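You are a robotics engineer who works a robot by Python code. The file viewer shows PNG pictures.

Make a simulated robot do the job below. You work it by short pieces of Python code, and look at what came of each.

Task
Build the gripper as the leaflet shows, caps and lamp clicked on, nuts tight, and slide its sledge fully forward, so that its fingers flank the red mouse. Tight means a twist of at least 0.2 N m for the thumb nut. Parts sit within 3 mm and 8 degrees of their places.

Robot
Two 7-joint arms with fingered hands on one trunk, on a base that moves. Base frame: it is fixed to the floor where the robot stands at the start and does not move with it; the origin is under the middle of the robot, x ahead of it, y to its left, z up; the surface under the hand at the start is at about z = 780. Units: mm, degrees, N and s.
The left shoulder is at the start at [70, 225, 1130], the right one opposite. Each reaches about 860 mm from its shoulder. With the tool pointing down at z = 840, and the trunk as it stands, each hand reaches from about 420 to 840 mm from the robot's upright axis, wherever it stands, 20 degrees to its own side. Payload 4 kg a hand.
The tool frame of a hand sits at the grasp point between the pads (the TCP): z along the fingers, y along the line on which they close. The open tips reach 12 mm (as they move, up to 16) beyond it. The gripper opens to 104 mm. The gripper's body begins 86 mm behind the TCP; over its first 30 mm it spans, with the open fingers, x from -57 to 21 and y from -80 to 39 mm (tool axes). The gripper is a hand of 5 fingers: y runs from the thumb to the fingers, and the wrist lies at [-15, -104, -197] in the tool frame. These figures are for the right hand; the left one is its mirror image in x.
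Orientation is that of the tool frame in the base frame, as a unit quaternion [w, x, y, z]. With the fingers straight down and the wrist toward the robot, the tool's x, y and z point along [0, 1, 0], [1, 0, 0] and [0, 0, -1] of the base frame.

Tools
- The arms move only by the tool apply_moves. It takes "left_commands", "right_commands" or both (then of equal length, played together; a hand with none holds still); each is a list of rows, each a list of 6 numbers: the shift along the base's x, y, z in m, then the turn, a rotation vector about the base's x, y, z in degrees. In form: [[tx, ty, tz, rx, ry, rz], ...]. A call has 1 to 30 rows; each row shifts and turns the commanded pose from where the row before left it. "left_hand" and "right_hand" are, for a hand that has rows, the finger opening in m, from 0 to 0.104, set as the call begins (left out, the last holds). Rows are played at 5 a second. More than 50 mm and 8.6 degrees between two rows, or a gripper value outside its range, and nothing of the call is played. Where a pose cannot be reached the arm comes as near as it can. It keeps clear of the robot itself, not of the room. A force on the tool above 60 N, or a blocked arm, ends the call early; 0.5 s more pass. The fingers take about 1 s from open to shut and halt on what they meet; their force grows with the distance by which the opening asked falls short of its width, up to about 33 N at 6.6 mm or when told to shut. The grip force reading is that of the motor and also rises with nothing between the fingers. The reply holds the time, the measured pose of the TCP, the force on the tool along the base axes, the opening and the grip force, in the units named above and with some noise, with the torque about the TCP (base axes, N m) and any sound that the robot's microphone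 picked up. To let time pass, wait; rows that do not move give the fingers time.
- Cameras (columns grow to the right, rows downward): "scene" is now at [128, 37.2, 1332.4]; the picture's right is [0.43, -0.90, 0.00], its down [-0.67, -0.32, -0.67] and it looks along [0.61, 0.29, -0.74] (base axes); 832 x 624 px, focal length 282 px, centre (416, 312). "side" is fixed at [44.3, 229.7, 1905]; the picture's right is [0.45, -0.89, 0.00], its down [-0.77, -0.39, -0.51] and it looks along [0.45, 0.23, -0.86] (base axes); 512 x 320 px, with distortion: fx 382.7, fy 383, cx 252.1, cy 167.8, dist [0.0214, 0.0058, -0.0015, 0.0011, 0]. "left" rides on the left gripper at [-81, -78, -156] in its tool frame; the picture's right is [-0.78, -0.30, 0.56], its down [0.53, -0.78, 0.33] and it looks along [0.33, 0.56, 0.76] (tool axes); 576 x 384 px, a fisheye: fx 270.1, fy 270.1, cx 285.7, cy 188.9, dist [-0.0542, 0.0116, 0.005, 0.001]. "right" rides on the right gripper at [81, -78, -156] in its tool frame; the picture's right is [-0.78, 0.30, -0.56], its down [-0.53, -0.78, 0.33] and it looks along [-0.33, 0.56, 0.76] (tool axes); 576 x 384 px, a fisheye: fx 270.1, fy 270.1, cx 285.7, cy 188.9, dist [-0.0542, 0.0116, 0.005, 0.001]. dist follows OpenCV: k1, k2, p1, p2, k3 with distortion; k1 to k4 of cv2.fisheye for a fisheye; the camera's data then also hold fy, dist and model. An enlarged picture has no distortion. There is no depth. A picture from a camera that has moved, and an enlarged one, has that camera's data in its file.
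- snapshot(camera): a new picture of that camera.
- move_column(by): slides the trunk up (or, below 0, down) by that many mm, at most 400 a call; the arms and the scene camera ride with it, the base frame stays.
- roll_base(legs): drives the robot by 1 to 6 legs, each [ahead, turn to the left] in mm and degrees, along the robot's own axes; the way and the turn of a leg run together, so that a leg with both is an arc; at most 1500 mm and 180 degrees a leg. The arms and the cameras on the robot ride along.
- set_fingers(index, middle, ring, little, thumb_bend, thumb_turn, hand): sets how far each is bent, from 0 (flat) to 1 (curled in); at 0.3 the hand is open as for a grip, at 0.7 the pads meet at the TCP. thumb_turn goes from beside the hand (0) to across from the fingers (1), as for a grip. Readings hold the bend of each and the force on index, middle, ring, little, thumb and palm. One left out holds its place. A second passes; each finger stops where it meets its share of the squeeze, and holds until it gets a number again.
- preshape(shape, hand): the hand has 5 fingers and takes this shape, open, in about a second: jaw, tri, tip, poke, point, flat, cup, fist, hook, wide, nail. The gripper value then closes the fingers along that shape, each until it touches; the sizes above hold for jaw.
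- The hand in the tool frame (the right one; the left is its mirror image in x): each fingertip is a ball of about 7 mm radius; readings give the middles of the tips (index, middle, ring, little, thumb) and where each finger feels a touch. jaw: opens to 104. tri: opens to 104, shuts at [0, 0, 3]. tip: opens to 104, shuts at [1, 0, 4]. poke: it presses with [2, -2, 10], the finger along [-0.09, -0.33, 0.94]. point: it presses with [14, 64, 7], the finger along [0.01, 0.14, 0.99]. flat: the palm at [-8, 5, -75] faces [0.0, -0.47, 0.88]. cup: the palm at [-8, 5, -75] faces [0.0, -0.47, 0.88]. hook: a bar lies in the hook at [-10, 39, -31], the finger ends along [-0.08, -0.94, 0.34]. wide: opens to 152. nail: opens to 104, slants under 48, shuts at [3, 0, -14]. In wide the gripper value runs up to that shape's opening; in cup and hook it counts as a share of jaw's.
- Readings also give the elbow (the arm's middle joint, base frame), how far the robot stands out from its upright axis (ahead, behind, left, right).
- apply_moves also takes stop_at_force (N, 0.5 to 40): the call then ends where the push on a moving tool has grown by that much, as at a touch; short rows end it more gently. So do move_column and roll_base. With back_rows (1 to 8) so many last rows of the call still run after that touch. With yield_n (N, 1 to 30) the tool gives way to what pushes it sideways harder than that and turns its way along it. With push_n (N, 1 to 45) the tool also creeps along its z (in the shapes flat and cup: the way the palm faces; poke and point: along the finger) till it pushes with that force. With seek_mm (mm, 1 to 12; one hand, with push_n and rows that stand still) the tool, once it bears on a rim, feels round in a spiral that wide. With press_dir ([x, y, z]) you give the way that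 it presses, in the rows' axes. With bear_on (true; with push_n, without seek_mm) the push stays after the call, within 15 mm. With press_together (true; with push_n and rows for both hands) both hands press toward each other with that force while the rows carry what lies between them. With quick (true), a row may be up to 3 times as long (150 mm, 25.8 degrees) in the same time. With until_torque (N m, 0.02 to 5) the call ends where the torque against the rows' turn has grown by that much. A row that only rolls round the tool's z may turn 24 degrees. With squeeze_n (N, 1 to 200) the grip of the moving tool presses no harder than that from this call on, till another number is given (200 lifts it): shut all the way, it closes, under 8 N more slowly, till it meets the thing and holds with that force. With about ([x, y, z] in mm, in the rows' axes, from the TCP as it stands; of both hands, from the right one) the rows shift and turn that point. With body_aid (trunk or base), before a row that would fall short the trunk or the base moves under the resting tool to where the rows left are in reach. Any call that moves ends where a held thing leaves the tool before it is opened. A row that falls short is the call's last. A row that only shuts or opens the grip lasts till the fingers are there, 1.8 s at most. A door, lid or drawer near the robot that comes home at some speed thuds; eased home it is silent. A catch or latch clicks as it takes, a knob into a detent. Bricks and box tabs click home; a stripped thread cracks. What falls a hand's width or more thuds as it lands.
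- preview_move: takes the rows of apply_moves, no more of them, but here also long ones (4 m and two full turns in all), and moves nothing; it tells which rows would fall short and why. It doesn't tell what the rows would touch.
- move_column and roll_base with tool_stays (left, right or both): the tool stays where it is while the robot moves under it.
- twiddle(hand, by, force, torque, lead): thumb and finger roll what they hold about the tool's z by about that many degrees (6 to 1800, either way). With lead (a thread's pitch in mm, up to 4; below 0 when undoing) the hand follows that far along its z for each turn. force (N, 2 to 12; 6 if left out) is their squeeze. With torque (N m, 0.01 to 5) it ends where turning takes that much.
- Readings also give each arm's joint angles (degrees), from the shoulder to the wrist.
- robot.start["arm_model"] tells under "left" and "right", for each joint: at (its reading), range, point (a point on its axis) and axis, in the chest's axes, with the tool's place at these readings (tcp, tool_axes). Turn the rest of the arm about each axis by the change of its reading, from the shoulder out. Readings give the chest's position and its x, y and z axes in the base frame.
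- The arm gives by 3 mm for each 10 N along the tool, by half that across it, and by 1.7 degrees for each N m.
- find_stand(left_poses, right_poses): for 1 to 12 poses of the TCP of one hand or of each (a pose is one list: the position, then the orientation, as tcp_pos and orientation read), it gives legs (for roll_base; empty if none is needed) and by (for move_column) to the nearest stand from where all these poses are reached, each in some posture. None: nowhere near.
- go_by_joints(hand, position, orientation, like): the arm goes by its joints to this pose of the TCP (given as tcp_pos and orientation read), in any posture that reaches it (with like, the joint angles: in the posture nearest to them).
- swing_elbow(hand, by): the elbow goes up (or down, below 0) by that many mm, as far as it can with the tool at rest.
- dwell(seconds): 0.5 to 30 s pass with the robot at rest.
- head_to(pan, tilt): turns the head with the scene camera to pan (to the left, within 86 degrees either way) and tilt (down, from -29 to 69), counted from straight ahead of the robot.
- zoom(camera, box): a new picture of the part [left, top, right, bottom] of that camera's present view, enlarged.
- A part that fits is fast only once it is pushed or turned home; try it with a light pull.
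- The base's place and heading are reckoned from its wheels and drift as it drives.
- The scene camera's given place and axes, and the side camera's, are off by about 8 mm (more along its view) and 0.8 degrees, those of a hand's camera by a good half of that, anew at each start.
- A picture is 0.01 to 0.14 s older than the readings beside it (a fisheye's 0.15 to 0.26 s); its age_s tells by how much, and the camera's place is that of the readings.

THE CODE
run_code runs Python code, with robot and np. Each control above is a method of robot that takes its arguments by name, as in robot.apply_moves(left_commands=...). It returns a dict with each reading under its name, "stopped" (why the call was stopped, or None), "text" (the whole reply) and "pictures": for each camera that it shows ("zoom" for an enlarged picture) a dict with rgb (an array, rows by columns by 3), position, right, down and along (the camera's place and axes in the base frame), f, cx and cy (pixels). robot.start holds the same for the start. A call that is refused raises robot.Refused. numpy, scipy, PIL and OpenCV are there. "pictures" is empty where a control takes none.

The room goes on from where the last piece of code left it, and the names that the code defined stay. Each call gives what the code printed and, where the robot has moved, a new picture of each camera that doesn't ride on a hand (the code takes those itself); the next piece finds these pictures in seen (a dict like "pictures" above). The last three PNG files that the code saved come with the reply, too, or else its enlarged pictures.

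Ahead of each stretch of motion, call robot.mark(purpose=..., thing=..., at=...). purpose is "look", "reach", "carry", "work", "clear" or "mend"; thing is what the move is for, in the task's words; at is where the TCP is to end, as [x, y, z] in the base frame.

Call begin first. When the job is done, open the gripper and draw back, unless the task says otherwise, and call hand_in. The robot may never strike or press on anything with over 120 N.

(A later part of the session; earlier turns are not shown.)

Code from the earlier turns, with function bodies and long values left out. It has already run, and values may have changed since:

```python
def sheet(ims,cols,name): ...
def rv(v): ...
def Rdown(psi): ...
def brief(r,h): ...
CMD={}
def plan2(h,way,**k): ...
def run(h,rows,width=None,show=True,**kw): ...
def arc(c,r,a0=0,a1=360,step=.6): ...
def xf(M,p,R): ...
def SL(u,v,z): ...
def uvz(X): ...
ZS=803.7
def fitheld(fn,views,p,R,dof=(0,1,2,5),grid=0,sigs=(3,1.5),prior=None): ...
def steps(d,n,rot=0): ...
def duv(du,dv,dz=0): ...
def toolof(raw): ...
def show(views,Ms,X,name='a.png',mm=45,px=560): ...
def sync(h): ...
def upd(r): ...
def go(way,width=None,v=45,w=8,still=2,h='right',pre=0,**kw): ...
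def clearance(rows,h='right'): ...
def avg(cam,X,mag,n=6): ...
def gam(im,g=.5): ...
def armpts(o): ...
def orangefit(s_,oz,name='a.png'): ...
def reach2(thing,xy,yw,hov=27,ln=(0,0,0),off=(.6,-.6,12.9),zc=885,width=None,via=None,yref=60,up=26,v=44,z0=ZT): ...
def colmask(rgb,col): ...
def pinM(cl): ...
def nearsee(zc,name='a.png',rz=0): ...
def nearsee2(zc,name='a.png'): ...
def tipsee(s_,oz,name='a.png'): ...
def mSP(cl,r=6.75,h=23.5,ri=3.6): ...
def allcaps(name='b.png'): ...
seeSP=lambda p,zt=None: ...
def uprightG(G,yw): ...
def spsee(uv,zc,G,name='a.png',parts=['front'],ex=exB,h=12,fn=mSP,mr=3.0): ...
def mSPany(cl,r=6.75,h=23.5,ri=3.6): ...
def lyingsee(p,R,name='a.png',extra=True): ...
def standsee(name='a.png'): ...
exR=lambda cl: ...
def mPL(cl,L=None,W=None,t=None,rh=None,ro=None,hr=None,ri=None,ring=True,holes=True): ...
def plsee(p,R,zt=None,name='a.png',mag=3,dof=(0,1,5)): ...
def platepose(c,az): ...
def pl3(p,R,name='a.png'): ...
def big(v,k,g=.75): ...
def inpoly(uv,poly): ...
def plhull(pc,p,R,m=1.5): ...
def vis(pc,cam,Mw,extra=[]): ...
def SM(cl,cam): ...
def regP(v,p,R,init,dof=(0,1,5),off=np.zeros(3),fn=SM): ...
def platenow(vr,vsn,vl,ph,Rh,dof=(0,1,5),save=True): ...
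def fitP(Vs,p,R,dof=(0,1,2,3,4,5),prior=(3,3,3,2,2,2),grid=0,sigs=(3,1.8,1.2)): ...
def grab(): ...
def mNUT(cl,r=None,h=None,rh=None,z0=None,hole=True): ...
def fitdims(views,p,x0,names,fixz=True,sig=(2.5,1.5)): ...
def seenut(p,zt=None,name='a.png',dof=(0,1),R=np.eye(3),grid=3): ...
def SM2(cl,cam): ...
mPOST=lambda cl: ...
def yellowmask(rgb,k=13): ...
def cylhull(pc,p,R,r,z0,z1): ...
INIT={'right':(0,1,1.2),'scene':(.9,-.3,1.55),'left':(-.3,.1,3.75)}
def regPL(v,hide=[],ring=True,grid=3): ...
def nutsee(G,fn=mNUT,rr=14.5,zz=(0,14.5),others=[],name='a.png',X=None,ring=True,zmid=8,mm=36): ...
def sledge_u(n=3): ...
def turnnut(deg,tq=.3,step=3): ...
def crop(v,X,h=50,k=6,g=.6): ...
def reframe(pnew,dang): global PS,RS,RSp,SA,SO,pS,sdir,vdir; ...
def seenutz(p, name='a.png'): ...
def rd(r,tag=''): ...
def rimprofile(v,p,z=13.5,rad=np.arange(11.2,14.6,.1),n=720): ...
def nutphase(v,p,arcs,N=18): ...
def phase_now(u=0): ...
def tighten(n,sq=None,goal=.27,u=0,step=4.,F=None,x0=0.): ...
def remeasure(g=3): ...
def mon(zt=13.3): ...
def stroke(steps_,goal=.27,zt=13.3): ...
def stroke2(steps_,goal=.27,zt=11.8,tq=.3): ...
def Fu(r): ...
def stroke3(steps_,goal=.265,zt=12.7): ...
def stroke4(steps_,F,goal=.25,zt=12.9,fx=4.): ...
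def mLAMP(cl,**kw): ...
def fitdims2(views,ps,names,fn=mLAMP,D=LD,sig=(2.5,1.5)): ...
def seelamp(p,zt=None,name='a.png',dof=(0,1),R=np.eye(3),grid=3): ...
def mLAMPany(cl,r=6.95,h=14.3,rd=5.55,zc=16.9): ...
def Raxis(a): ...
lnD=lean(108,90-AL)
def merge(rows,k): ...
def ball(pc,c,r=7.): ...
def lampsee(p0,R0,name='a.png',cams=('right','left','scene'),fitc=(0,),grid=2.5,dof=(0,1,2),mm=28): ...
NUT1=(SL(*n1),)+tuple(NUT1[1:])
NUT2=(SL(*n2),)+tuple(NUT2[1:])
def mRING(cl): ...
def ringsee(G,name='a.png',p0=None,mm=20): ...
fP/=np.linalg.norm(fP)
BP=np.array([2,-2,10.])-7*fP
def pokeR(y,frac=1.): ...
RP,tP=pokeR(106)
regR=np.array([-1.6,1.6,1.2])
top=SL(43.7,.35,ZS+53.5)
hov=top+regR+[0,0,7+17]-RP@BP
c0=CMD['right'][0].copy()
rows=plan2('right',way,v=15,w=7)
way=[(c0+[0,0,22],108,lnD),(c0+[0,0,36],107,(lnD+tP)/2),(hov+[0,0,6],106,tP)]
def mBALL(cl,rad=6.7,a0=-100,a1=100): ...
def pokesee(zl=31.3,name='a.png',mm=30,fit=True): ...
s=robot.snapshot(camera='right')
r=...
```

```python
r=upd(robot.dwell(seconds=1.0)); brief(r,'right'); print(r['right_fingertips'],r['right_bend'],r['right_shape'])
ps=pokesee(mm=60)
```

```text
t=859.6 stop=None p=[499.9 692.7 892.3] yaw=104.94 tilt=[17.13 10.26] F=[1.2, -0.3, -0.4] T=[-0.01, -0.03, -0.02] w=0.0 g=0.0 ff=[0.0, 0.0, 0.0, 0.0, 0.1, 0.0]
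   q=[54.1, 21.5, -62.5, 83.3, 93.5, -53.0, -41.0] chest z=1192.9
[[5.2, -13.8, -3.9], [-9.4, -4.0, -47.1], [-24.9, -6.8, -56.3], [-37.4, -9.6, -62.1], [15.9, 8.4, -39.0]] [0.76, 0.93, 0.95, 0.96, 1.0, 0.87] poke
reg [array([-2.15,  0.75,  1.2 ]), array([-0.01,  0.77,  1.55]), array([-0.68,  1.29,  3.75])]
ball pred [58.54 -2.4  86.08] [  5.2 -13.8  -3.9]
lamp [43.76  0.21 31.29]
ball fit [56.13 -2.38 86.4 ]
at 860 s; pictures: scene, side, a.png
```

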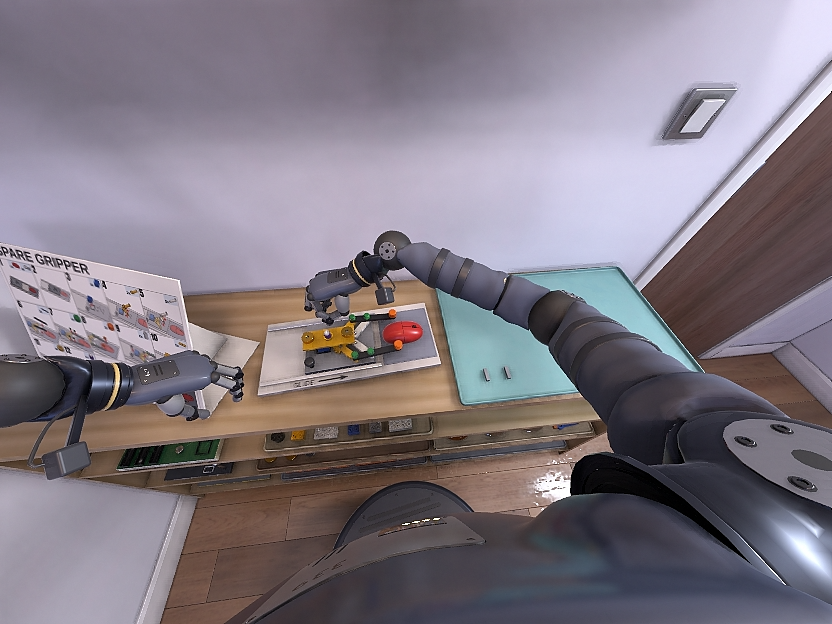

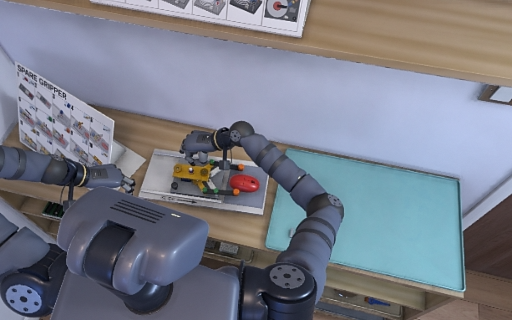

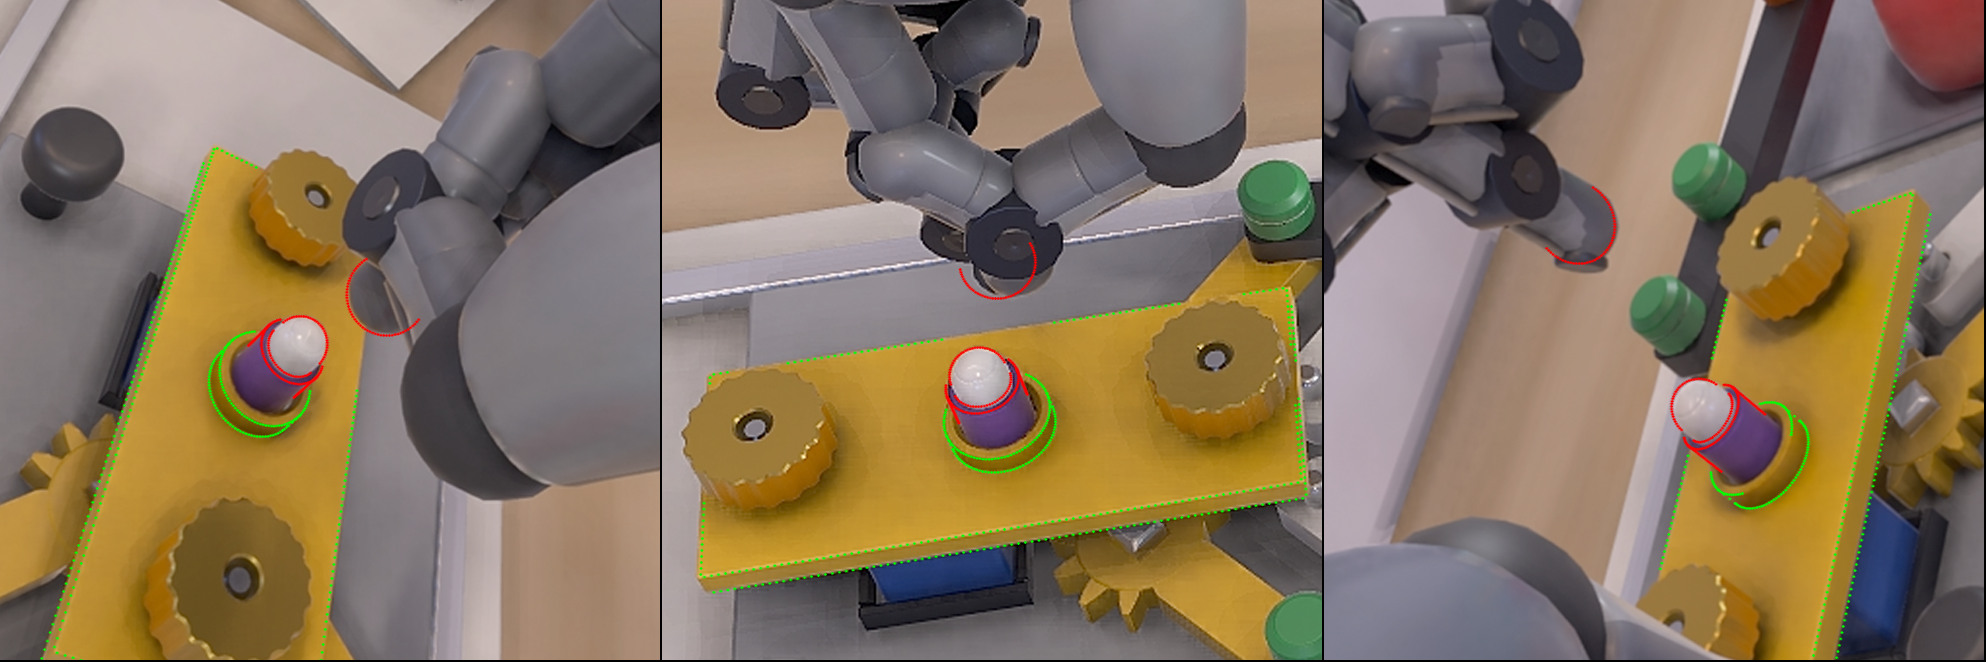

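```python
r=upd(robot.dwell(seconds=1.5)); brief(r,'right'); print(r['right_fingertips'],r['right_bend'],r['right_shape'])
ps=pokesee(mm=60)
```

```text
t=861.1 stop=None p=[499.8 692.7 892.4] yaw=104.94 tilt=[17.13 10.26] F=[-0.8, -0.8, 0.3] T=[-0.03, -0.01, 0.0] w=0.0 g=0.0 ff=[0.0, 0.0, 0.1, 0.0, 0.0, 0.0]
   q=[54.1, 21.5, -62.5, 83.3, 93.5, -53.0, -41.0] chest z=1192.9
[[4.2, -9.5, -1.3], [-9.4, -4.0, -47.1], [-24.9, -6.8, -56.3], [-37.4, -9.6, -62.1], [15.9, 8.4, -39.0]] [0.74, 0.93, 0.95, 0.96, 1.0, 0.87] poke
reg [array([-2.14,  0.7 ,  1.2 ]), array([-0.01,  0.77,  1.55]), array([-0.71,  1.3 ,  3.75])]
ball pred [53.59 -1.39 84.96] [ 4.2 -9.5 -1.3]
lamp [43.76  0.22 31.27]
ball fit [52.95 -0.9  84.28]
at 861 s; pictures: scene, side, a.png
```

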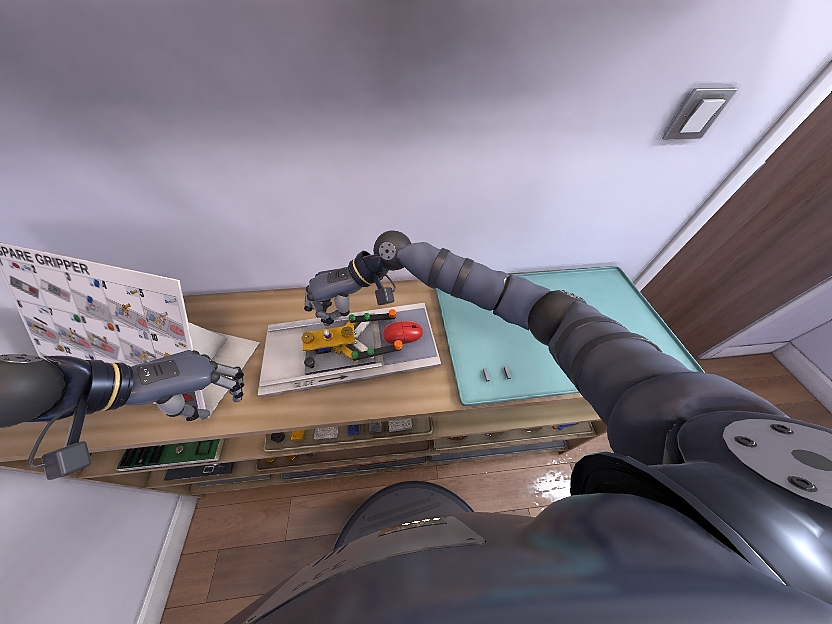

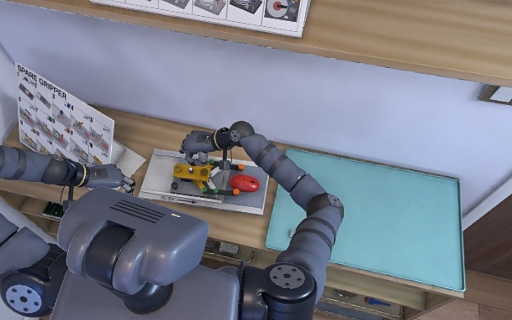

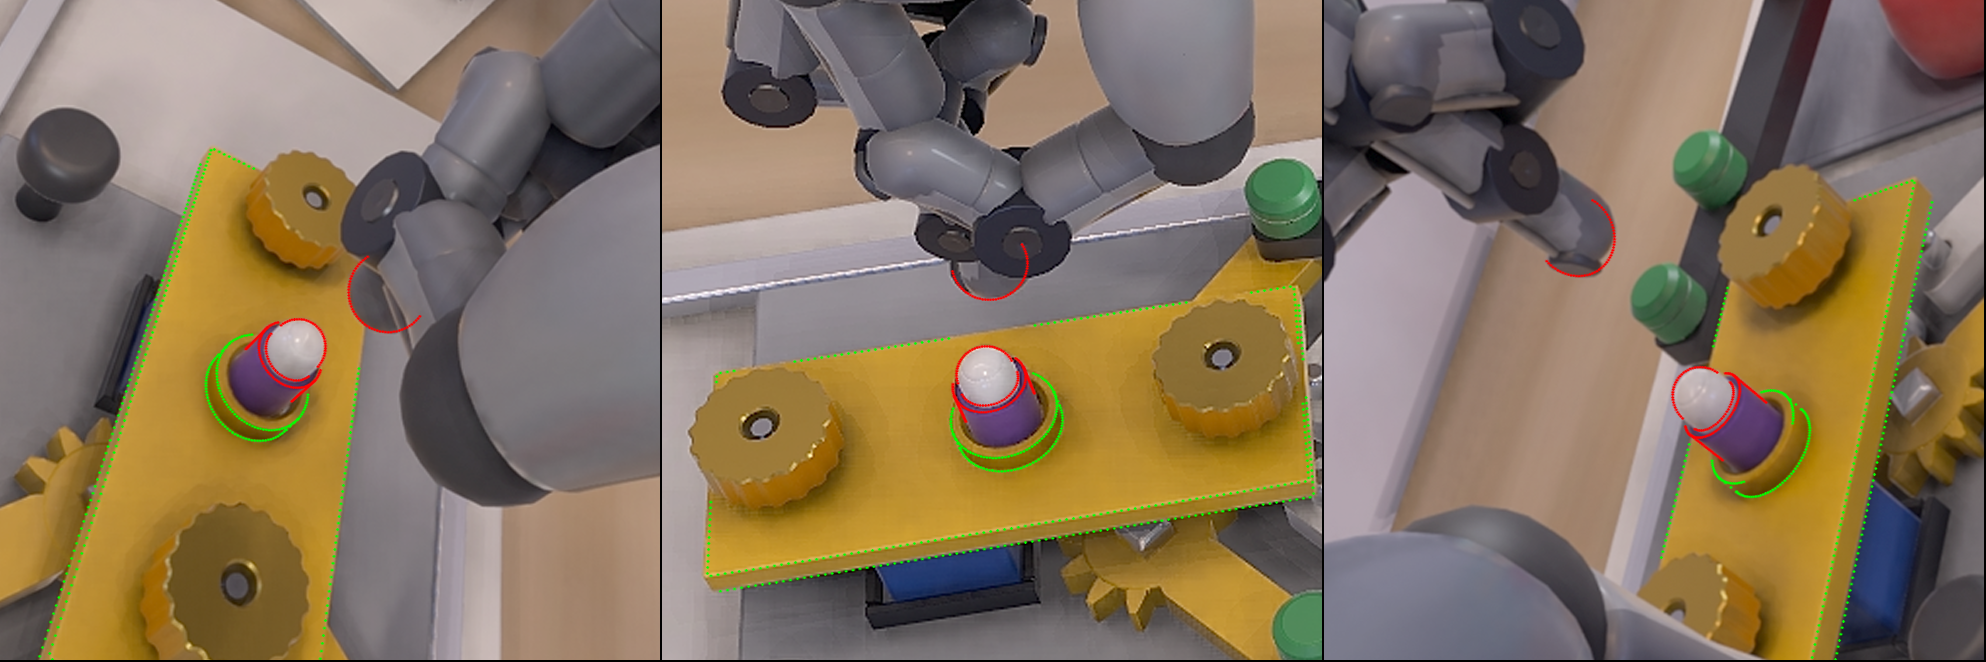

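```python
r=run('right',steps([0,0,-16],5)+[[0]*6]*5,squeeze_n=200); print(r['right_fingertips'],r['right_bend'])
ps=pokesee(mm=36)
```

```text
t=863.1 stop=None p=[500.7 694.  876.1] yaw=105.06 tilt=[17.12 10.28] F=[0.4, -0.4, 0.2] T=[-0.04, -0.01, 0.0] w=0.0 g=0.0 ff=[0.0, 0.0, 0.0, 0.0, 0.0, 0.1]
   q=[52.6, 21.0, -62.5, 81.8, 93.5, -52.4, -43.2] chest z=1192.9
   >> right joints allow a turn about the tool's z of: [200.0, -130.0]
   cmd-meas [-1.75 -0.39 -0.82]
[[4.2, -9.5, -1.3], [-9.4, -4.0, -47.1], [-24.9, -6.8, -56.3], [-37.4, -9.6, -62.1], [15.9, 8.4, -39.0]] [0.74, 0.93, 0.95, 0.96, 1.0, 0.87]
reg [array([-1.99,  2.32,  1.2 ]), array([0.09, 0.48, 1.55]), array([-0.71,  1.3 ,  3.75])]
ball pred [54.19 -1.59 68.8 ] [ 4.2 -9.5 -1.3]
lamp [43.63  0.14 31.35]
ball fit [53.09 -1.01 67.6 ]
at 863 s; pictures: scene, side, a.png
```

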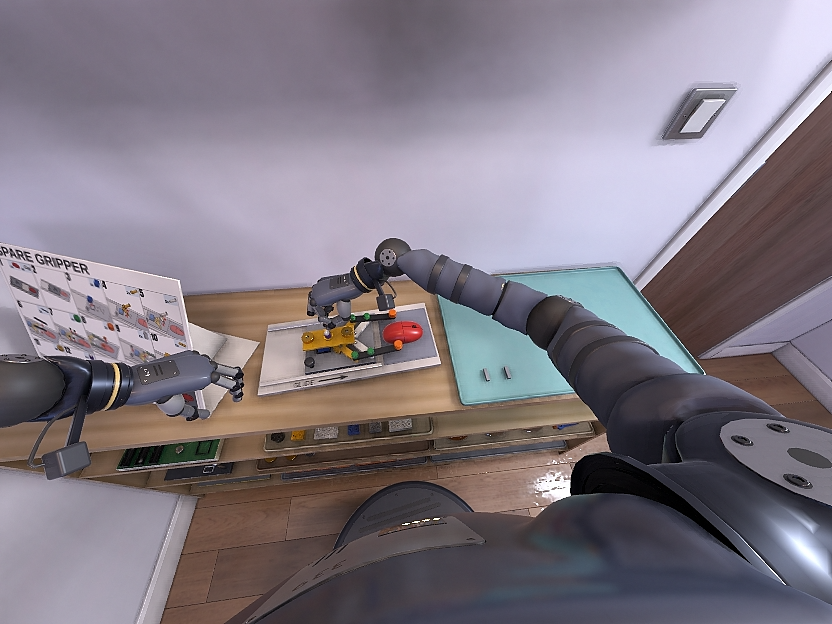

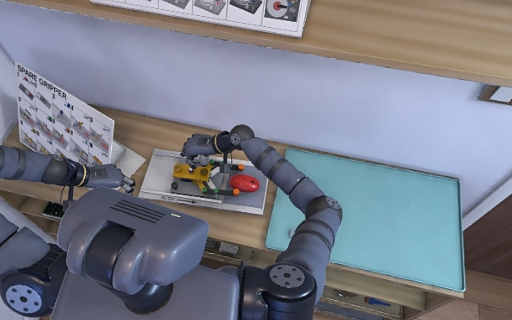

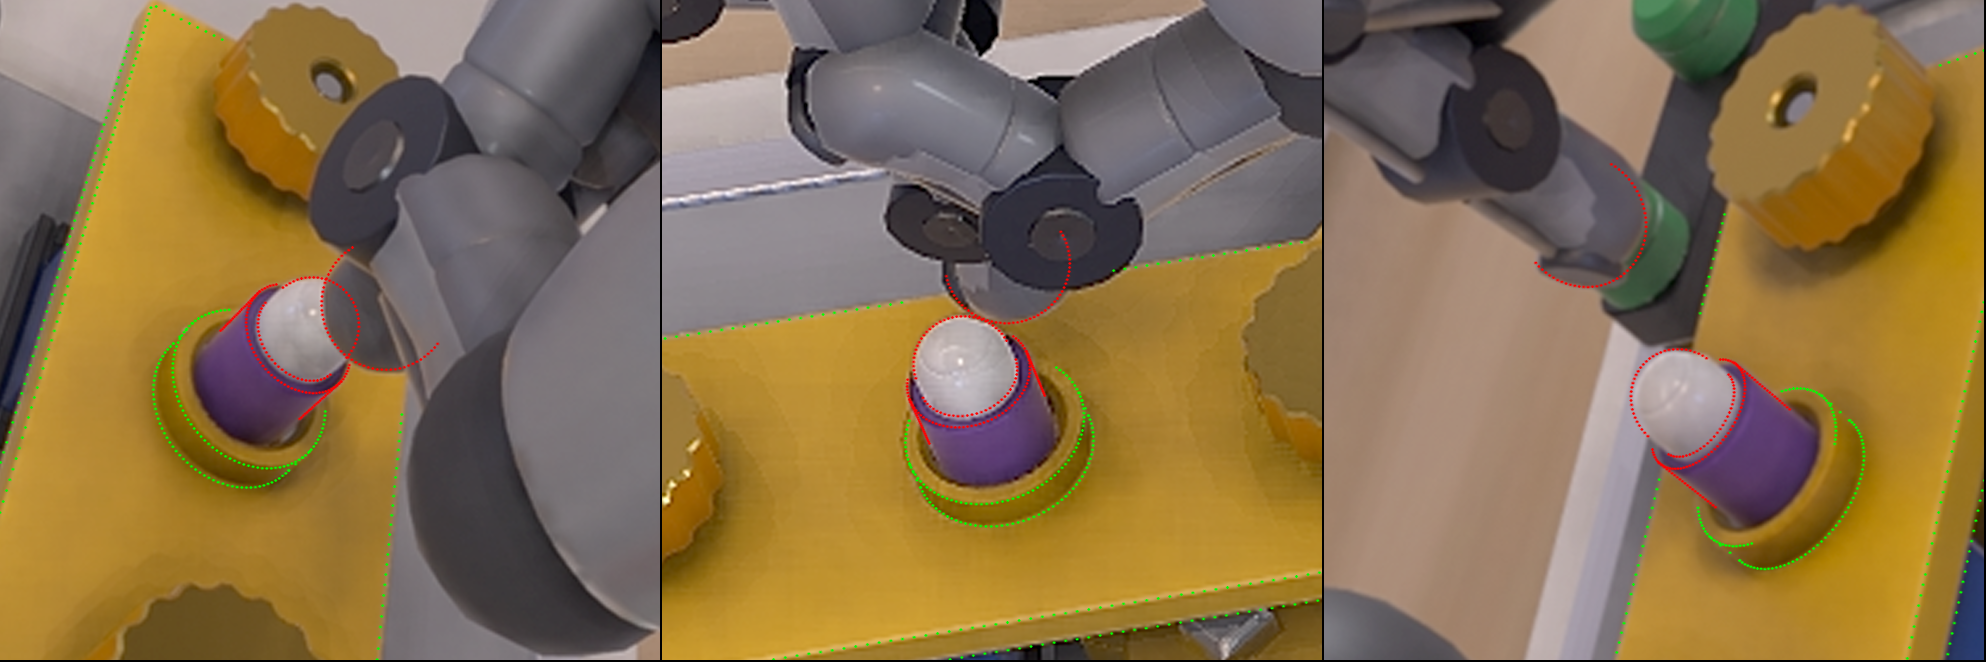

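```python
r=run('right',steps(duv(-8.8,1.2,-3.5),3)+[[0]*6]*2)
ps=pokesee(mm=26)
```

```text
t=864.2 stop=None p=[498.4 703.6 872.2] yaw=104.94 tilt=[17.13 10.26] F=[0.3, 0.0, 0.0] T=[0.01, 0.03, 0.01] w=0.0 g=0.0 ff=[0.0, 0.0, 0.0, 0.0, 0.0, 0.0]
   q=[52.7, 19.4, -62.8, 80.2, 93.1, -52.1, -43.5] chest z=1192.9
   >> right joints allow a turn about the tool's z of: [210.0, -120.0]
   cmd-meas [-1.06 -1.25 -0.42]
reg [array([-1.18,  1.9 ,  1.2 ]), array([0.09, 0.41, 1.55]), array([-0.76,  1.42,  3.75])]
ball pred [45.91 -0.38 66.28] [ 4.2 -9.5 -1.3]
lamp [43.66  0.18 31.55]
ball fit [44.68  0.48 64.56]
at 864 s; pictures: scene, side, a.png
```

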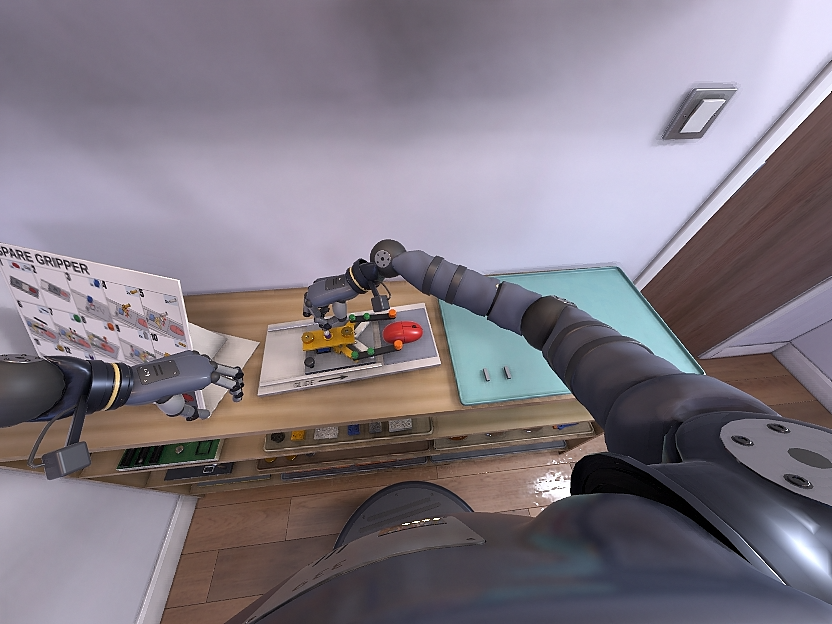

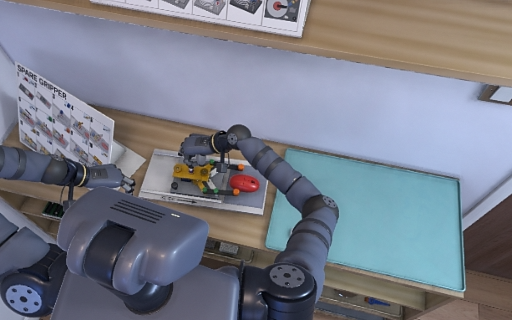

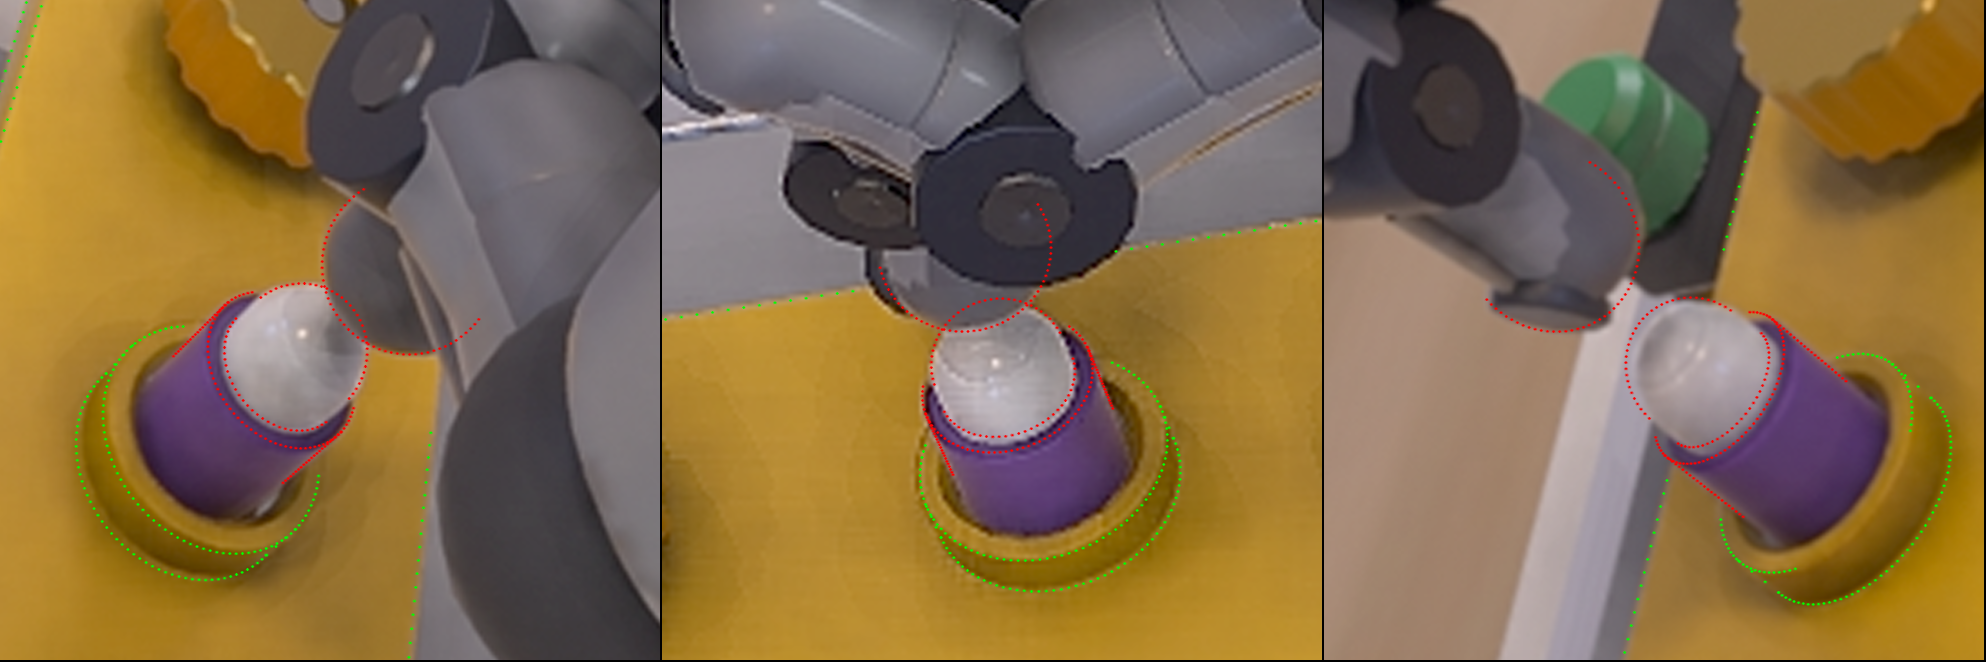

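```python
robot.mark(purpose='work',thing='lamp',at=[float(x) for x in CMD['right'][0]+duv(-1,0,-9)])
r=run('right',steps(duv(-1.0,0,-2.5),2)+steps([0,0,-6],12)+[[0]*6]*2,stop_at_force=4); print(r['right_fingertips'][0],r['right_mean force'] if 'right_mean force' in r else '')
ps=pokesee(mm=26)
```

```text
t=867.9 stop=None p=[498.9 701.3 864.1] yaw=104.93 tilt=[17.   10.24] F=[0.8, -2.5, 2.9] T=[-0.03, -0.03, 0.03] w=0.0 g=0.0 ff=[2.9, 0.0, 0.0, 0.0, 0.0, 0.0]
   q=[52.0, 19.2, -62.8, 79.3, 93.1, -51.8, -44.6] chest z=1191.6
   >> right joints allow a turn about the tool's z of: [210.0, -120.0]
   >> heard: snap
   cmd-meas [-1.87  2.   -0.82]
[3.3, -5.7, 1.8] [0.45, -0.5, 2.47]
reg [array([-2.69,  0.56,  1.2 ]), array([0.07, 0.68, 1.55]), array([ 0.19, -0.5 ,  3.75])]
ball pred [40.71  1.18 55.09] [ 3.3 -5.7  1.8]
lamp [43.84  0.53 30.26]
ball fit [42.45  1.11 55.8 ]
at 868 s; pictures: scene, side, a.png
```

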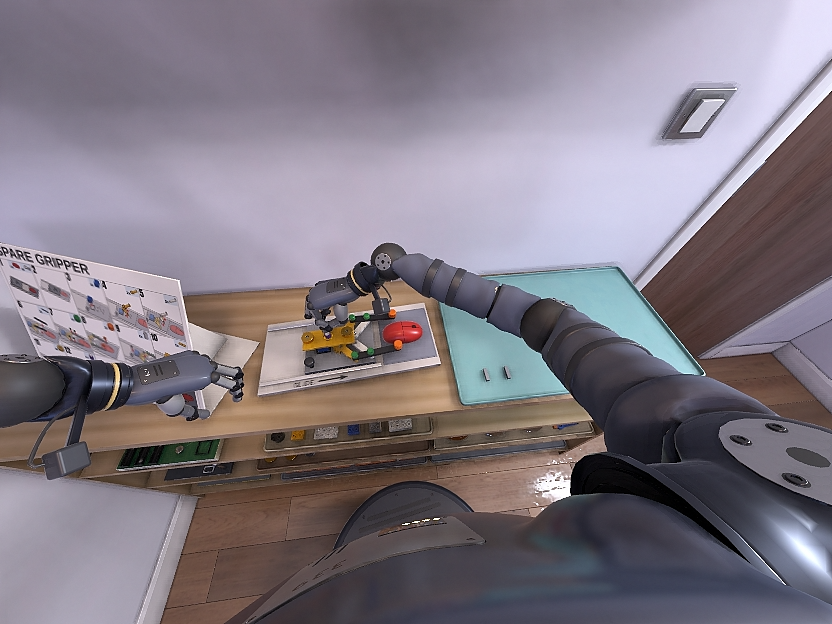

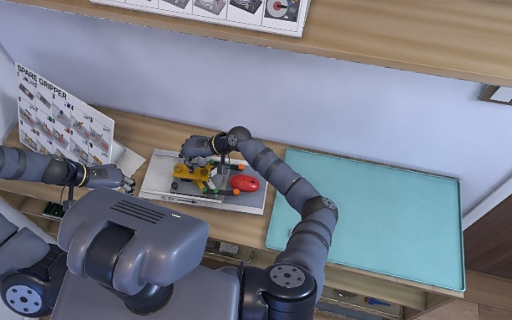

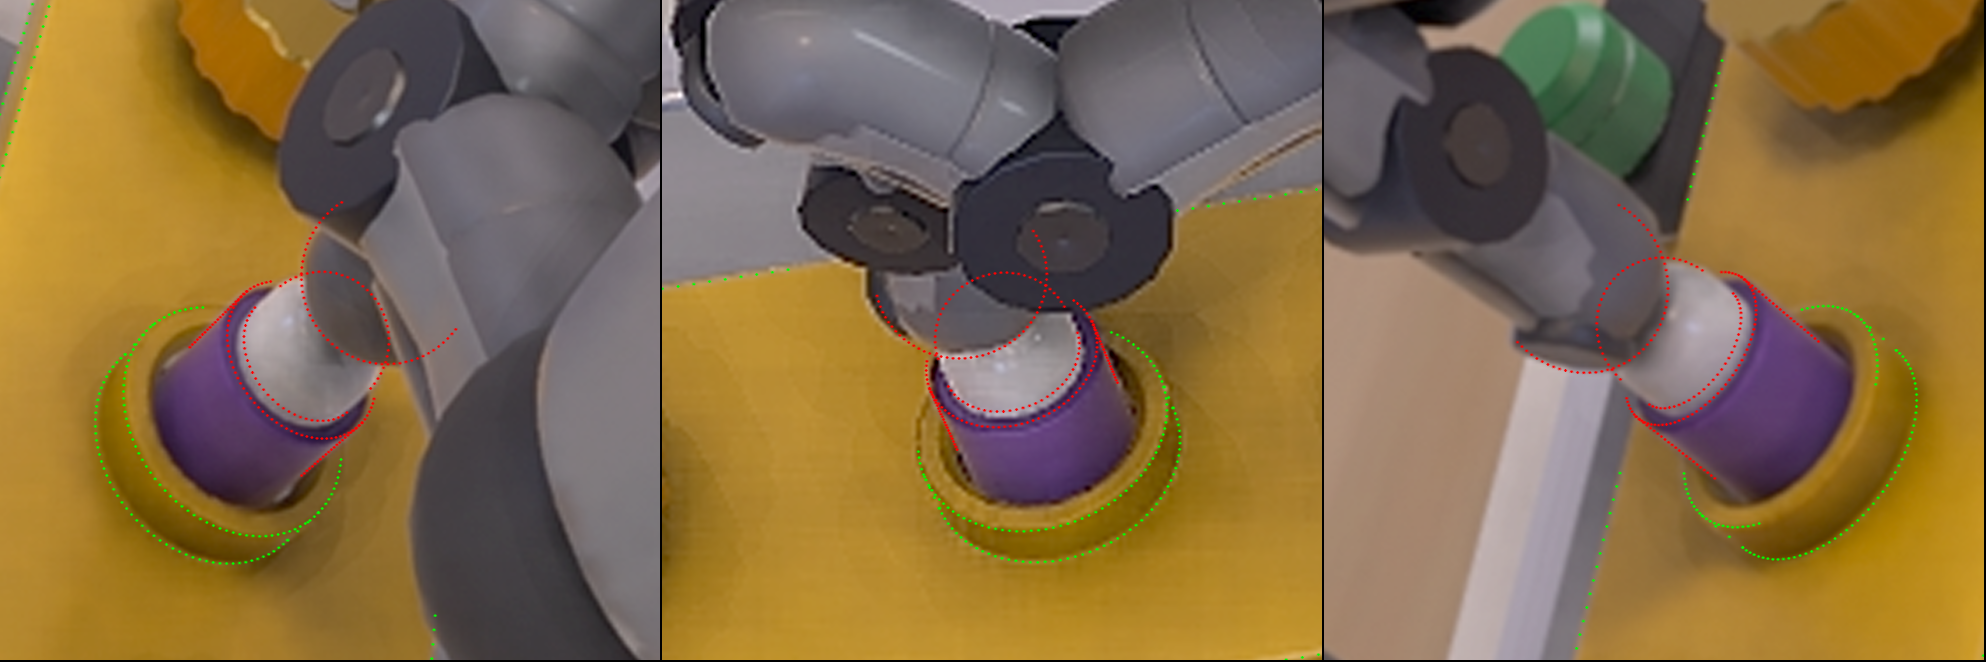

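```python
sync('right'); c0=CMD['right'][0].copy()
BI=np.array([3.4,-6.5,1.2])
def tcpball(u,v,z,y,t): return SL(u,v,ZS+z)+regR-(rv(t)@Rdown(y))@BI
t0_=np.zeros(3); tm=tP*.25
way=[(c0+[0,0,11],105,tP),(tcpball(5,-38,66,107,tP*.6),107,tP*.6),(tcpball(-22,-52,52,108,tm),108,tm),(tcpball(-24,-52,36,108,tm),108,tm)]
endK=tcpball(-24,-52,20,108,tm)
robot.mark(purpose='reach',thing='sledge',at=[float(x) for x in endK])
r=go(way,v=14,w=5,still=2); print(r['right_fingertips'])
X=SL(44,.35,ZS+42)
raws=[avg('scene',X,6,4),avg('left',X,6,4),avg('right',X,3,4)]
p=SL(43.8,.35,ZS+30.3)
vs=[regPL(v,hide=[(p,np.eye(3),8,0,22),NUT1,NUT2],ring=True) for v in raws]; print('reg',[np.round(v[3],2) for v in vs])
fn=lambda cl:(lambda M:M[M[:,2]>5])(mLAMPany(cl))
p,R,Ms=fitheld(fn,vs,p,np.eye(3),dof=(0,1,2),grid=1.5,sigs=(2.5,1.5),prior=(3,3,3)); print('lamp',uvz(p)-[0,0,ZS])
show([(v[0],dict(v[1],rgb=gam(v[1]['rgb'],.7)),v[2]) for v in vs],Ms,X,mm=26,px=660,name='a.png')
XK=SL(-8,-52,ZS+25)
VK=[avg('scene',XK,6,3),avg('left',XK,6,3),avg('right',XK,3,3)]
sheet([big(v,660/v[1]['rgb'].shape[0]) for v in VK],3,'b.png')
```

```text
rows 11 wall 128
t=870.3 stop=None p=[428.4 749.7 842.2] yaw=108.02 tilt=[4.45 2.68] F=[0.1, 0.9, 0.2] T=[0.02, -0.01, 0.0] w=0.0 g=0.2 ff=[0.1, 0.0, 0.0, 0.0, 0.1, 0.0]
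   q=[58.3, 8.4, -75.8, 80.5, 73.9, -53.5, -23.0] chest z=1195.0
   >> right joints allow a turn about the tool's z of: [110.0, -70.0]
   cmd-meas [-2.2  -0.43  0.38]
[[4.0, -9.3, 0.3], [-9.4, -4.0, -47.1], [-24.9, -6.8, -56.3], [-37.4, -9.6, -62.1], [15.5, 6.6, -38.1]]
reg [array([0.16, 0.34, 1.55]), array([-0.  ,  2.34,  3.75]), array([-1.74,  3.98,  1.2 ])]
lamp [45.46  1.31 28.77]
at 870 s; pictures: scene, side, a.png
```

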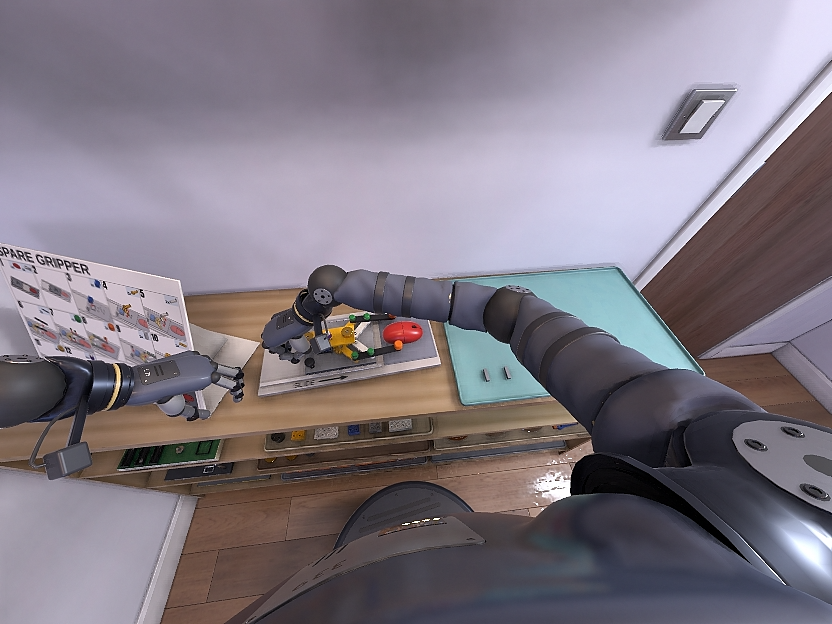

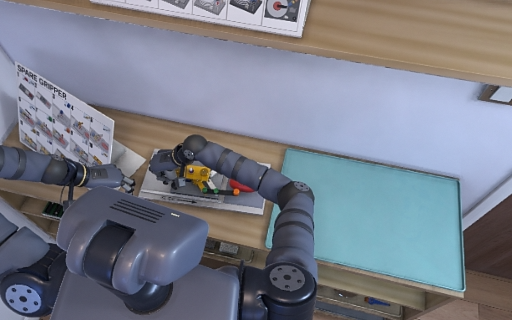

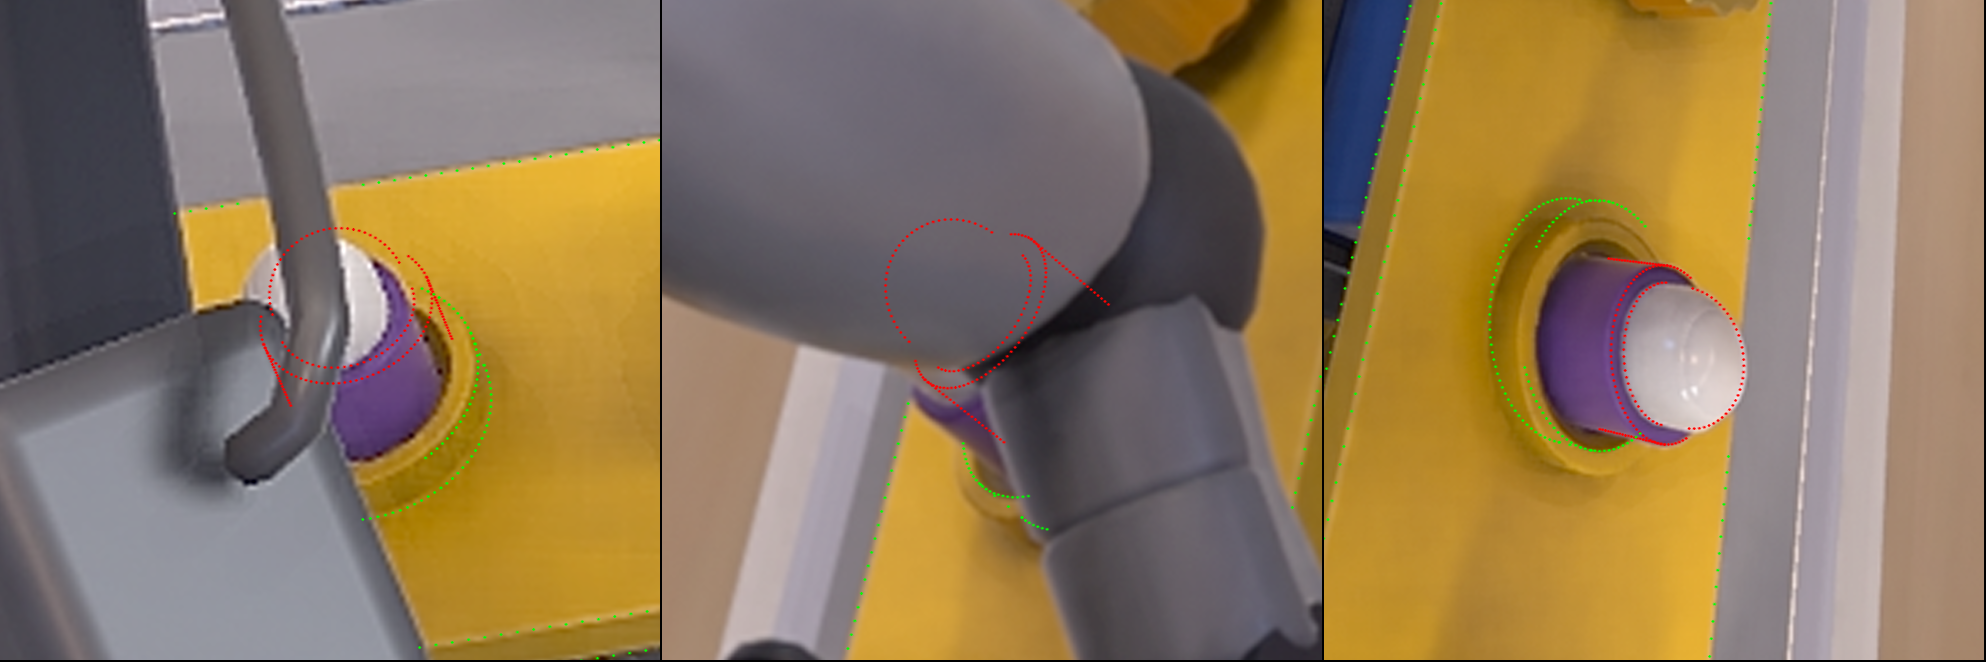

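```python
tq,tR=toolof(VK[2][1]); tp=np.array(r['right_fingertips']); b=tq+tR@tp[0]
print(uvz(b-regR)-[0,0,ZS])
def mKNOB(cl): return np.vstack([arc([0,0,23.5],10.3,0,360,.8),arc([0,0,17.5],10.3,0,360,.8),arc([0,0,0],4.5,0,360,.8)])
Ms=[]
for v in VK:
    c=v[1]['cam']; off=np.array(INIT[c]) if c!='right' else regR
    Ms.append(np.vstack([xf(mKNOB(None),SL(0,-52,ZS)+off,np.eye(3)),ball(v[0],b-regR+off)]))
show([(v[0],dict(v[1],rgb=gam(v[1]['rgb'],.7))) for v in VK],Ms,XK,mm=50,px=660,name='c.png')
```

```text
[-21.65 -50.58  36.25]
at 870 s; pictures: c.png
```

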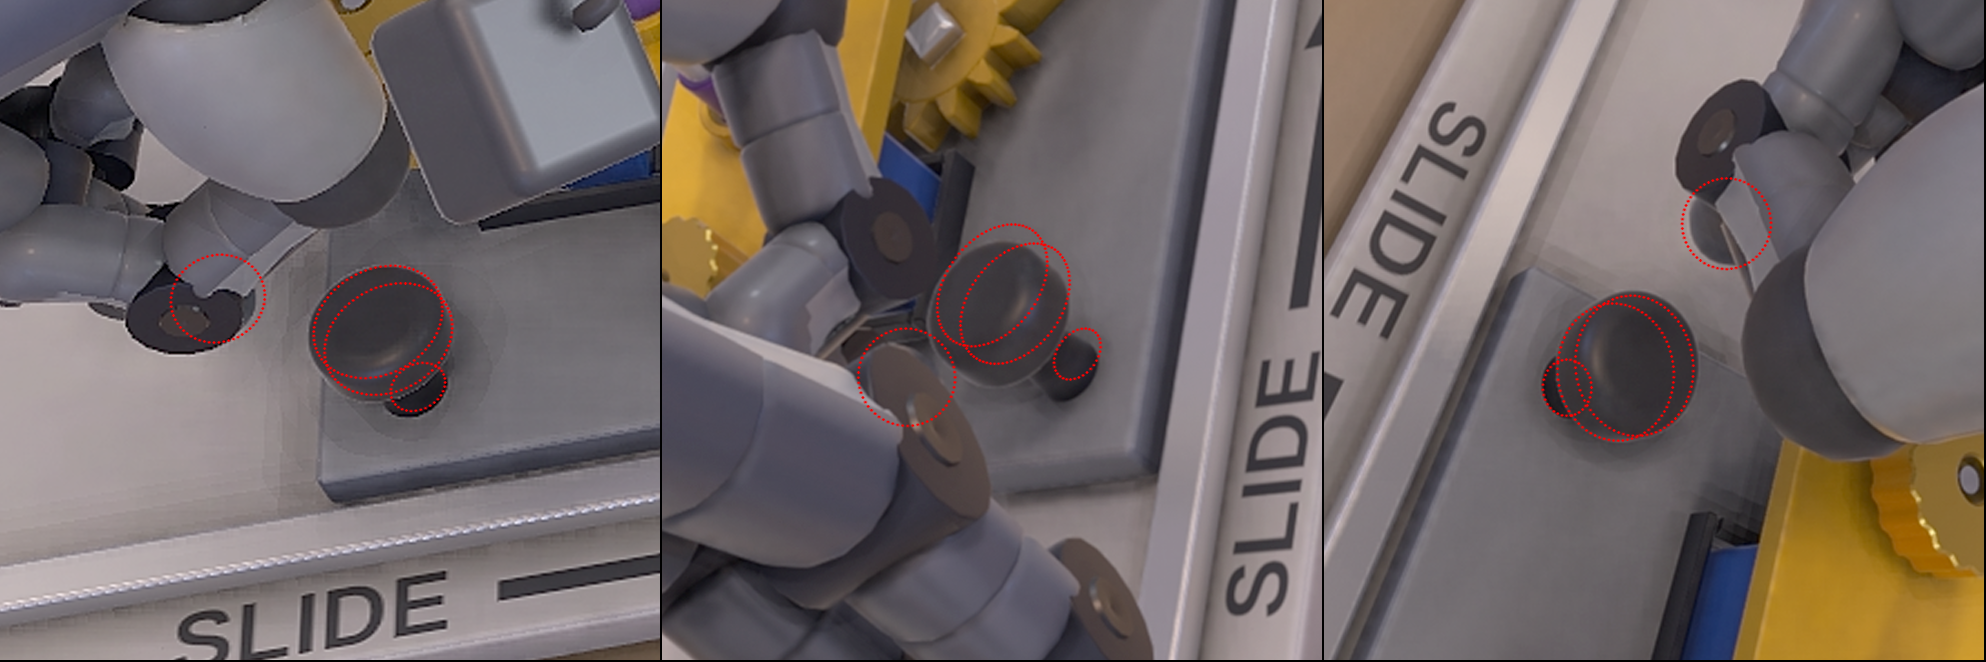

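```python
r=run('right',steps(duv(0,-1.2,-16.3),5),stop_at_force=3)
if not r['stopped']:
    robot.mark(purpose='work',thing='sledge',at=[float(x) for x in CMD['right'][0]+duv(19,0,0)])
    r=run('right',steps(duv(21,0,0),14)+[[0]*6]*2,stop_at_force=7.5); print('Fu',Fu(r),r['right_fingertips'][0])
def sledgesee(name='a.png'):
    XF=SL(148,-66,ZS); XF2=SL(148,66,ZS)
    A=[avg('scene',XF,6,3),avg('scene',XF2,6,3),avg('right',SL(0,-52,ZS+20),3,2)]
    sheet([big(v,660/v[1]['rgb'].shape[0]) for v in A],3,name); return A
A=sledgesee()
```

```text
t=871.7 stop=None p=[426.4 748.5 827.8] yaw=108.02 tilt=[4.45 2.68] F=[-0.2, 0.4, -0.6] T=[-0.03, 0.01, 0.06] w=0.0 g=0.1 ff=[0.0, 0.0, 0.0, 0.0, 0.1, 0.0]
   q=[57.0, 8.2, -76.3, 79.4, 73.4, -52.3, -24.2] chest z=1195.0
   >> right joints allow a turn about the tool's z of: [110.0, -70.0]
   cmd-meas [-1.34  0.4  -1.52]
t=875.4 stop=None p=[433.  731.5 828. ] yaw=108.16 tilt=[4.47 2.57] F=[-2.8, 3.7, 1.8] T=[0.01, 0.03, -0.01] w=0.0 g=0.0 ff=[4.2, 0.0, 0.1, 0.0, 0.0, 0.0]
   q=[56.5, 11.3, -75.8, 82.5, 73.8, -52.6, -24.4] chest z=1195.0
   >> right joints allow a turn about the tool's z of: [110.0, -80.0]
   cmd-meas [-1.39 -2.56 -1.72]
Fu 3.718686008815023 [2.4, -2.3, 1.6]
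at 875 s; pictures: scene, side
```

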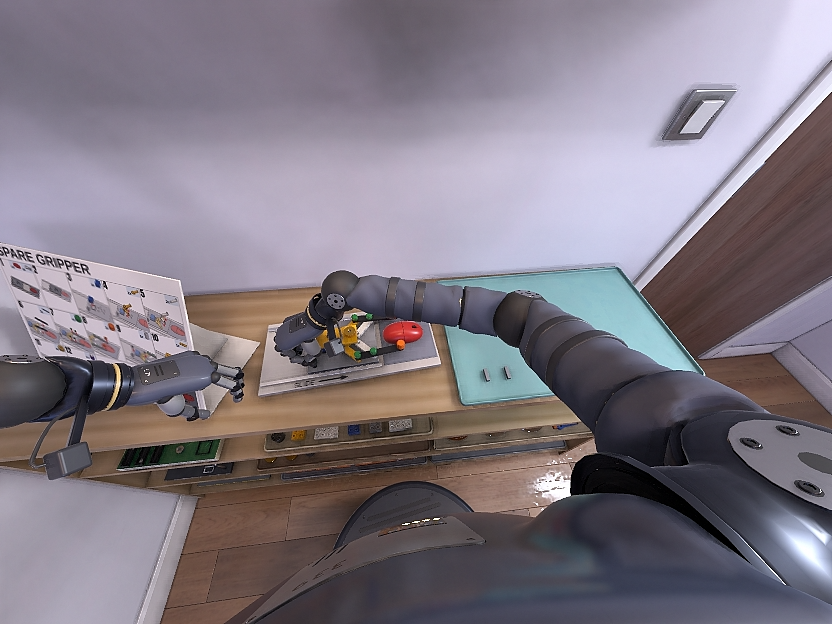

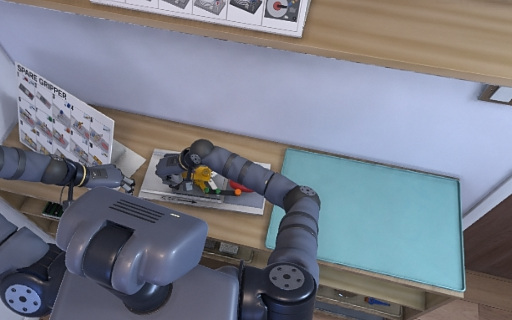

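```python
r=run('right',steps(duv(10,0,0),10)+[[0]*6]*2,stop_at_force=3.2); print('Fu',Fu(r),r['right_fingertips'][0])
def sledgesee(name='a.png'):
    Xs=[SL(148,-66,ZS),SL(148,66,ZS),SL(3,-52,ZS+20)]
    A=[avg('scene',Xs[0],6,3),avg('scene',Xs[1],6,3),avg('right',Xs[2],3,2)]
    sheet([crop(v,X,h=165,k=2,g=.8) for v,X in zip(A,Xs)],3,name); return A
A=sledgesee()
```

```text
t=877.8 stop=stopped in row 10 (right hand): the force on the tool changed by as much as was asked; the commanded pose now lies on the row's line, as far along as the tool got p=[434.  725.  828.6] yaw=108.03 tilt=[4.47 2.56] F=[-1.2, 3.2, 1.0] T=[-0.03, 0.0, 0.0] w=0.0 g=0.0 ff=[4.0, 0.1, 0.0, 0.0, 0.1, 0.0]
   q=[56.2, 12.5, -75.5, 83.6, 74.0, -52.7, -24.6] chest z=1194.9
   >> right joints allow a turn about the tool's z of: [120.0, -80.0]
   >> stopped in row 10 (right hand): the force on the tool changed by as much as was asked; the commanded pose now lies on the row's line, as far along as the tool got
   cmd-meas [-1.13  0.92 -0.23]
Traceback (most recent call last):
  File "code367", line 1, in <module>
    r=run('right',steps(duv(10,0,0),10)+[[0]*6]*2,stop_at_force=3.2); print('Fu',Fu(r),r['right_fingertips'][0])
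                                                                                 ~~^^^
  File "code315", line 4, in Fu
    def Fu(r): return -np.array(r['right_mean force'])[:2]@sdir
                                ~^^^^^^^^^^^^^^^^^^^^
KeyError: 'right_mean force'
at 878 s; pictures: scene, side
```

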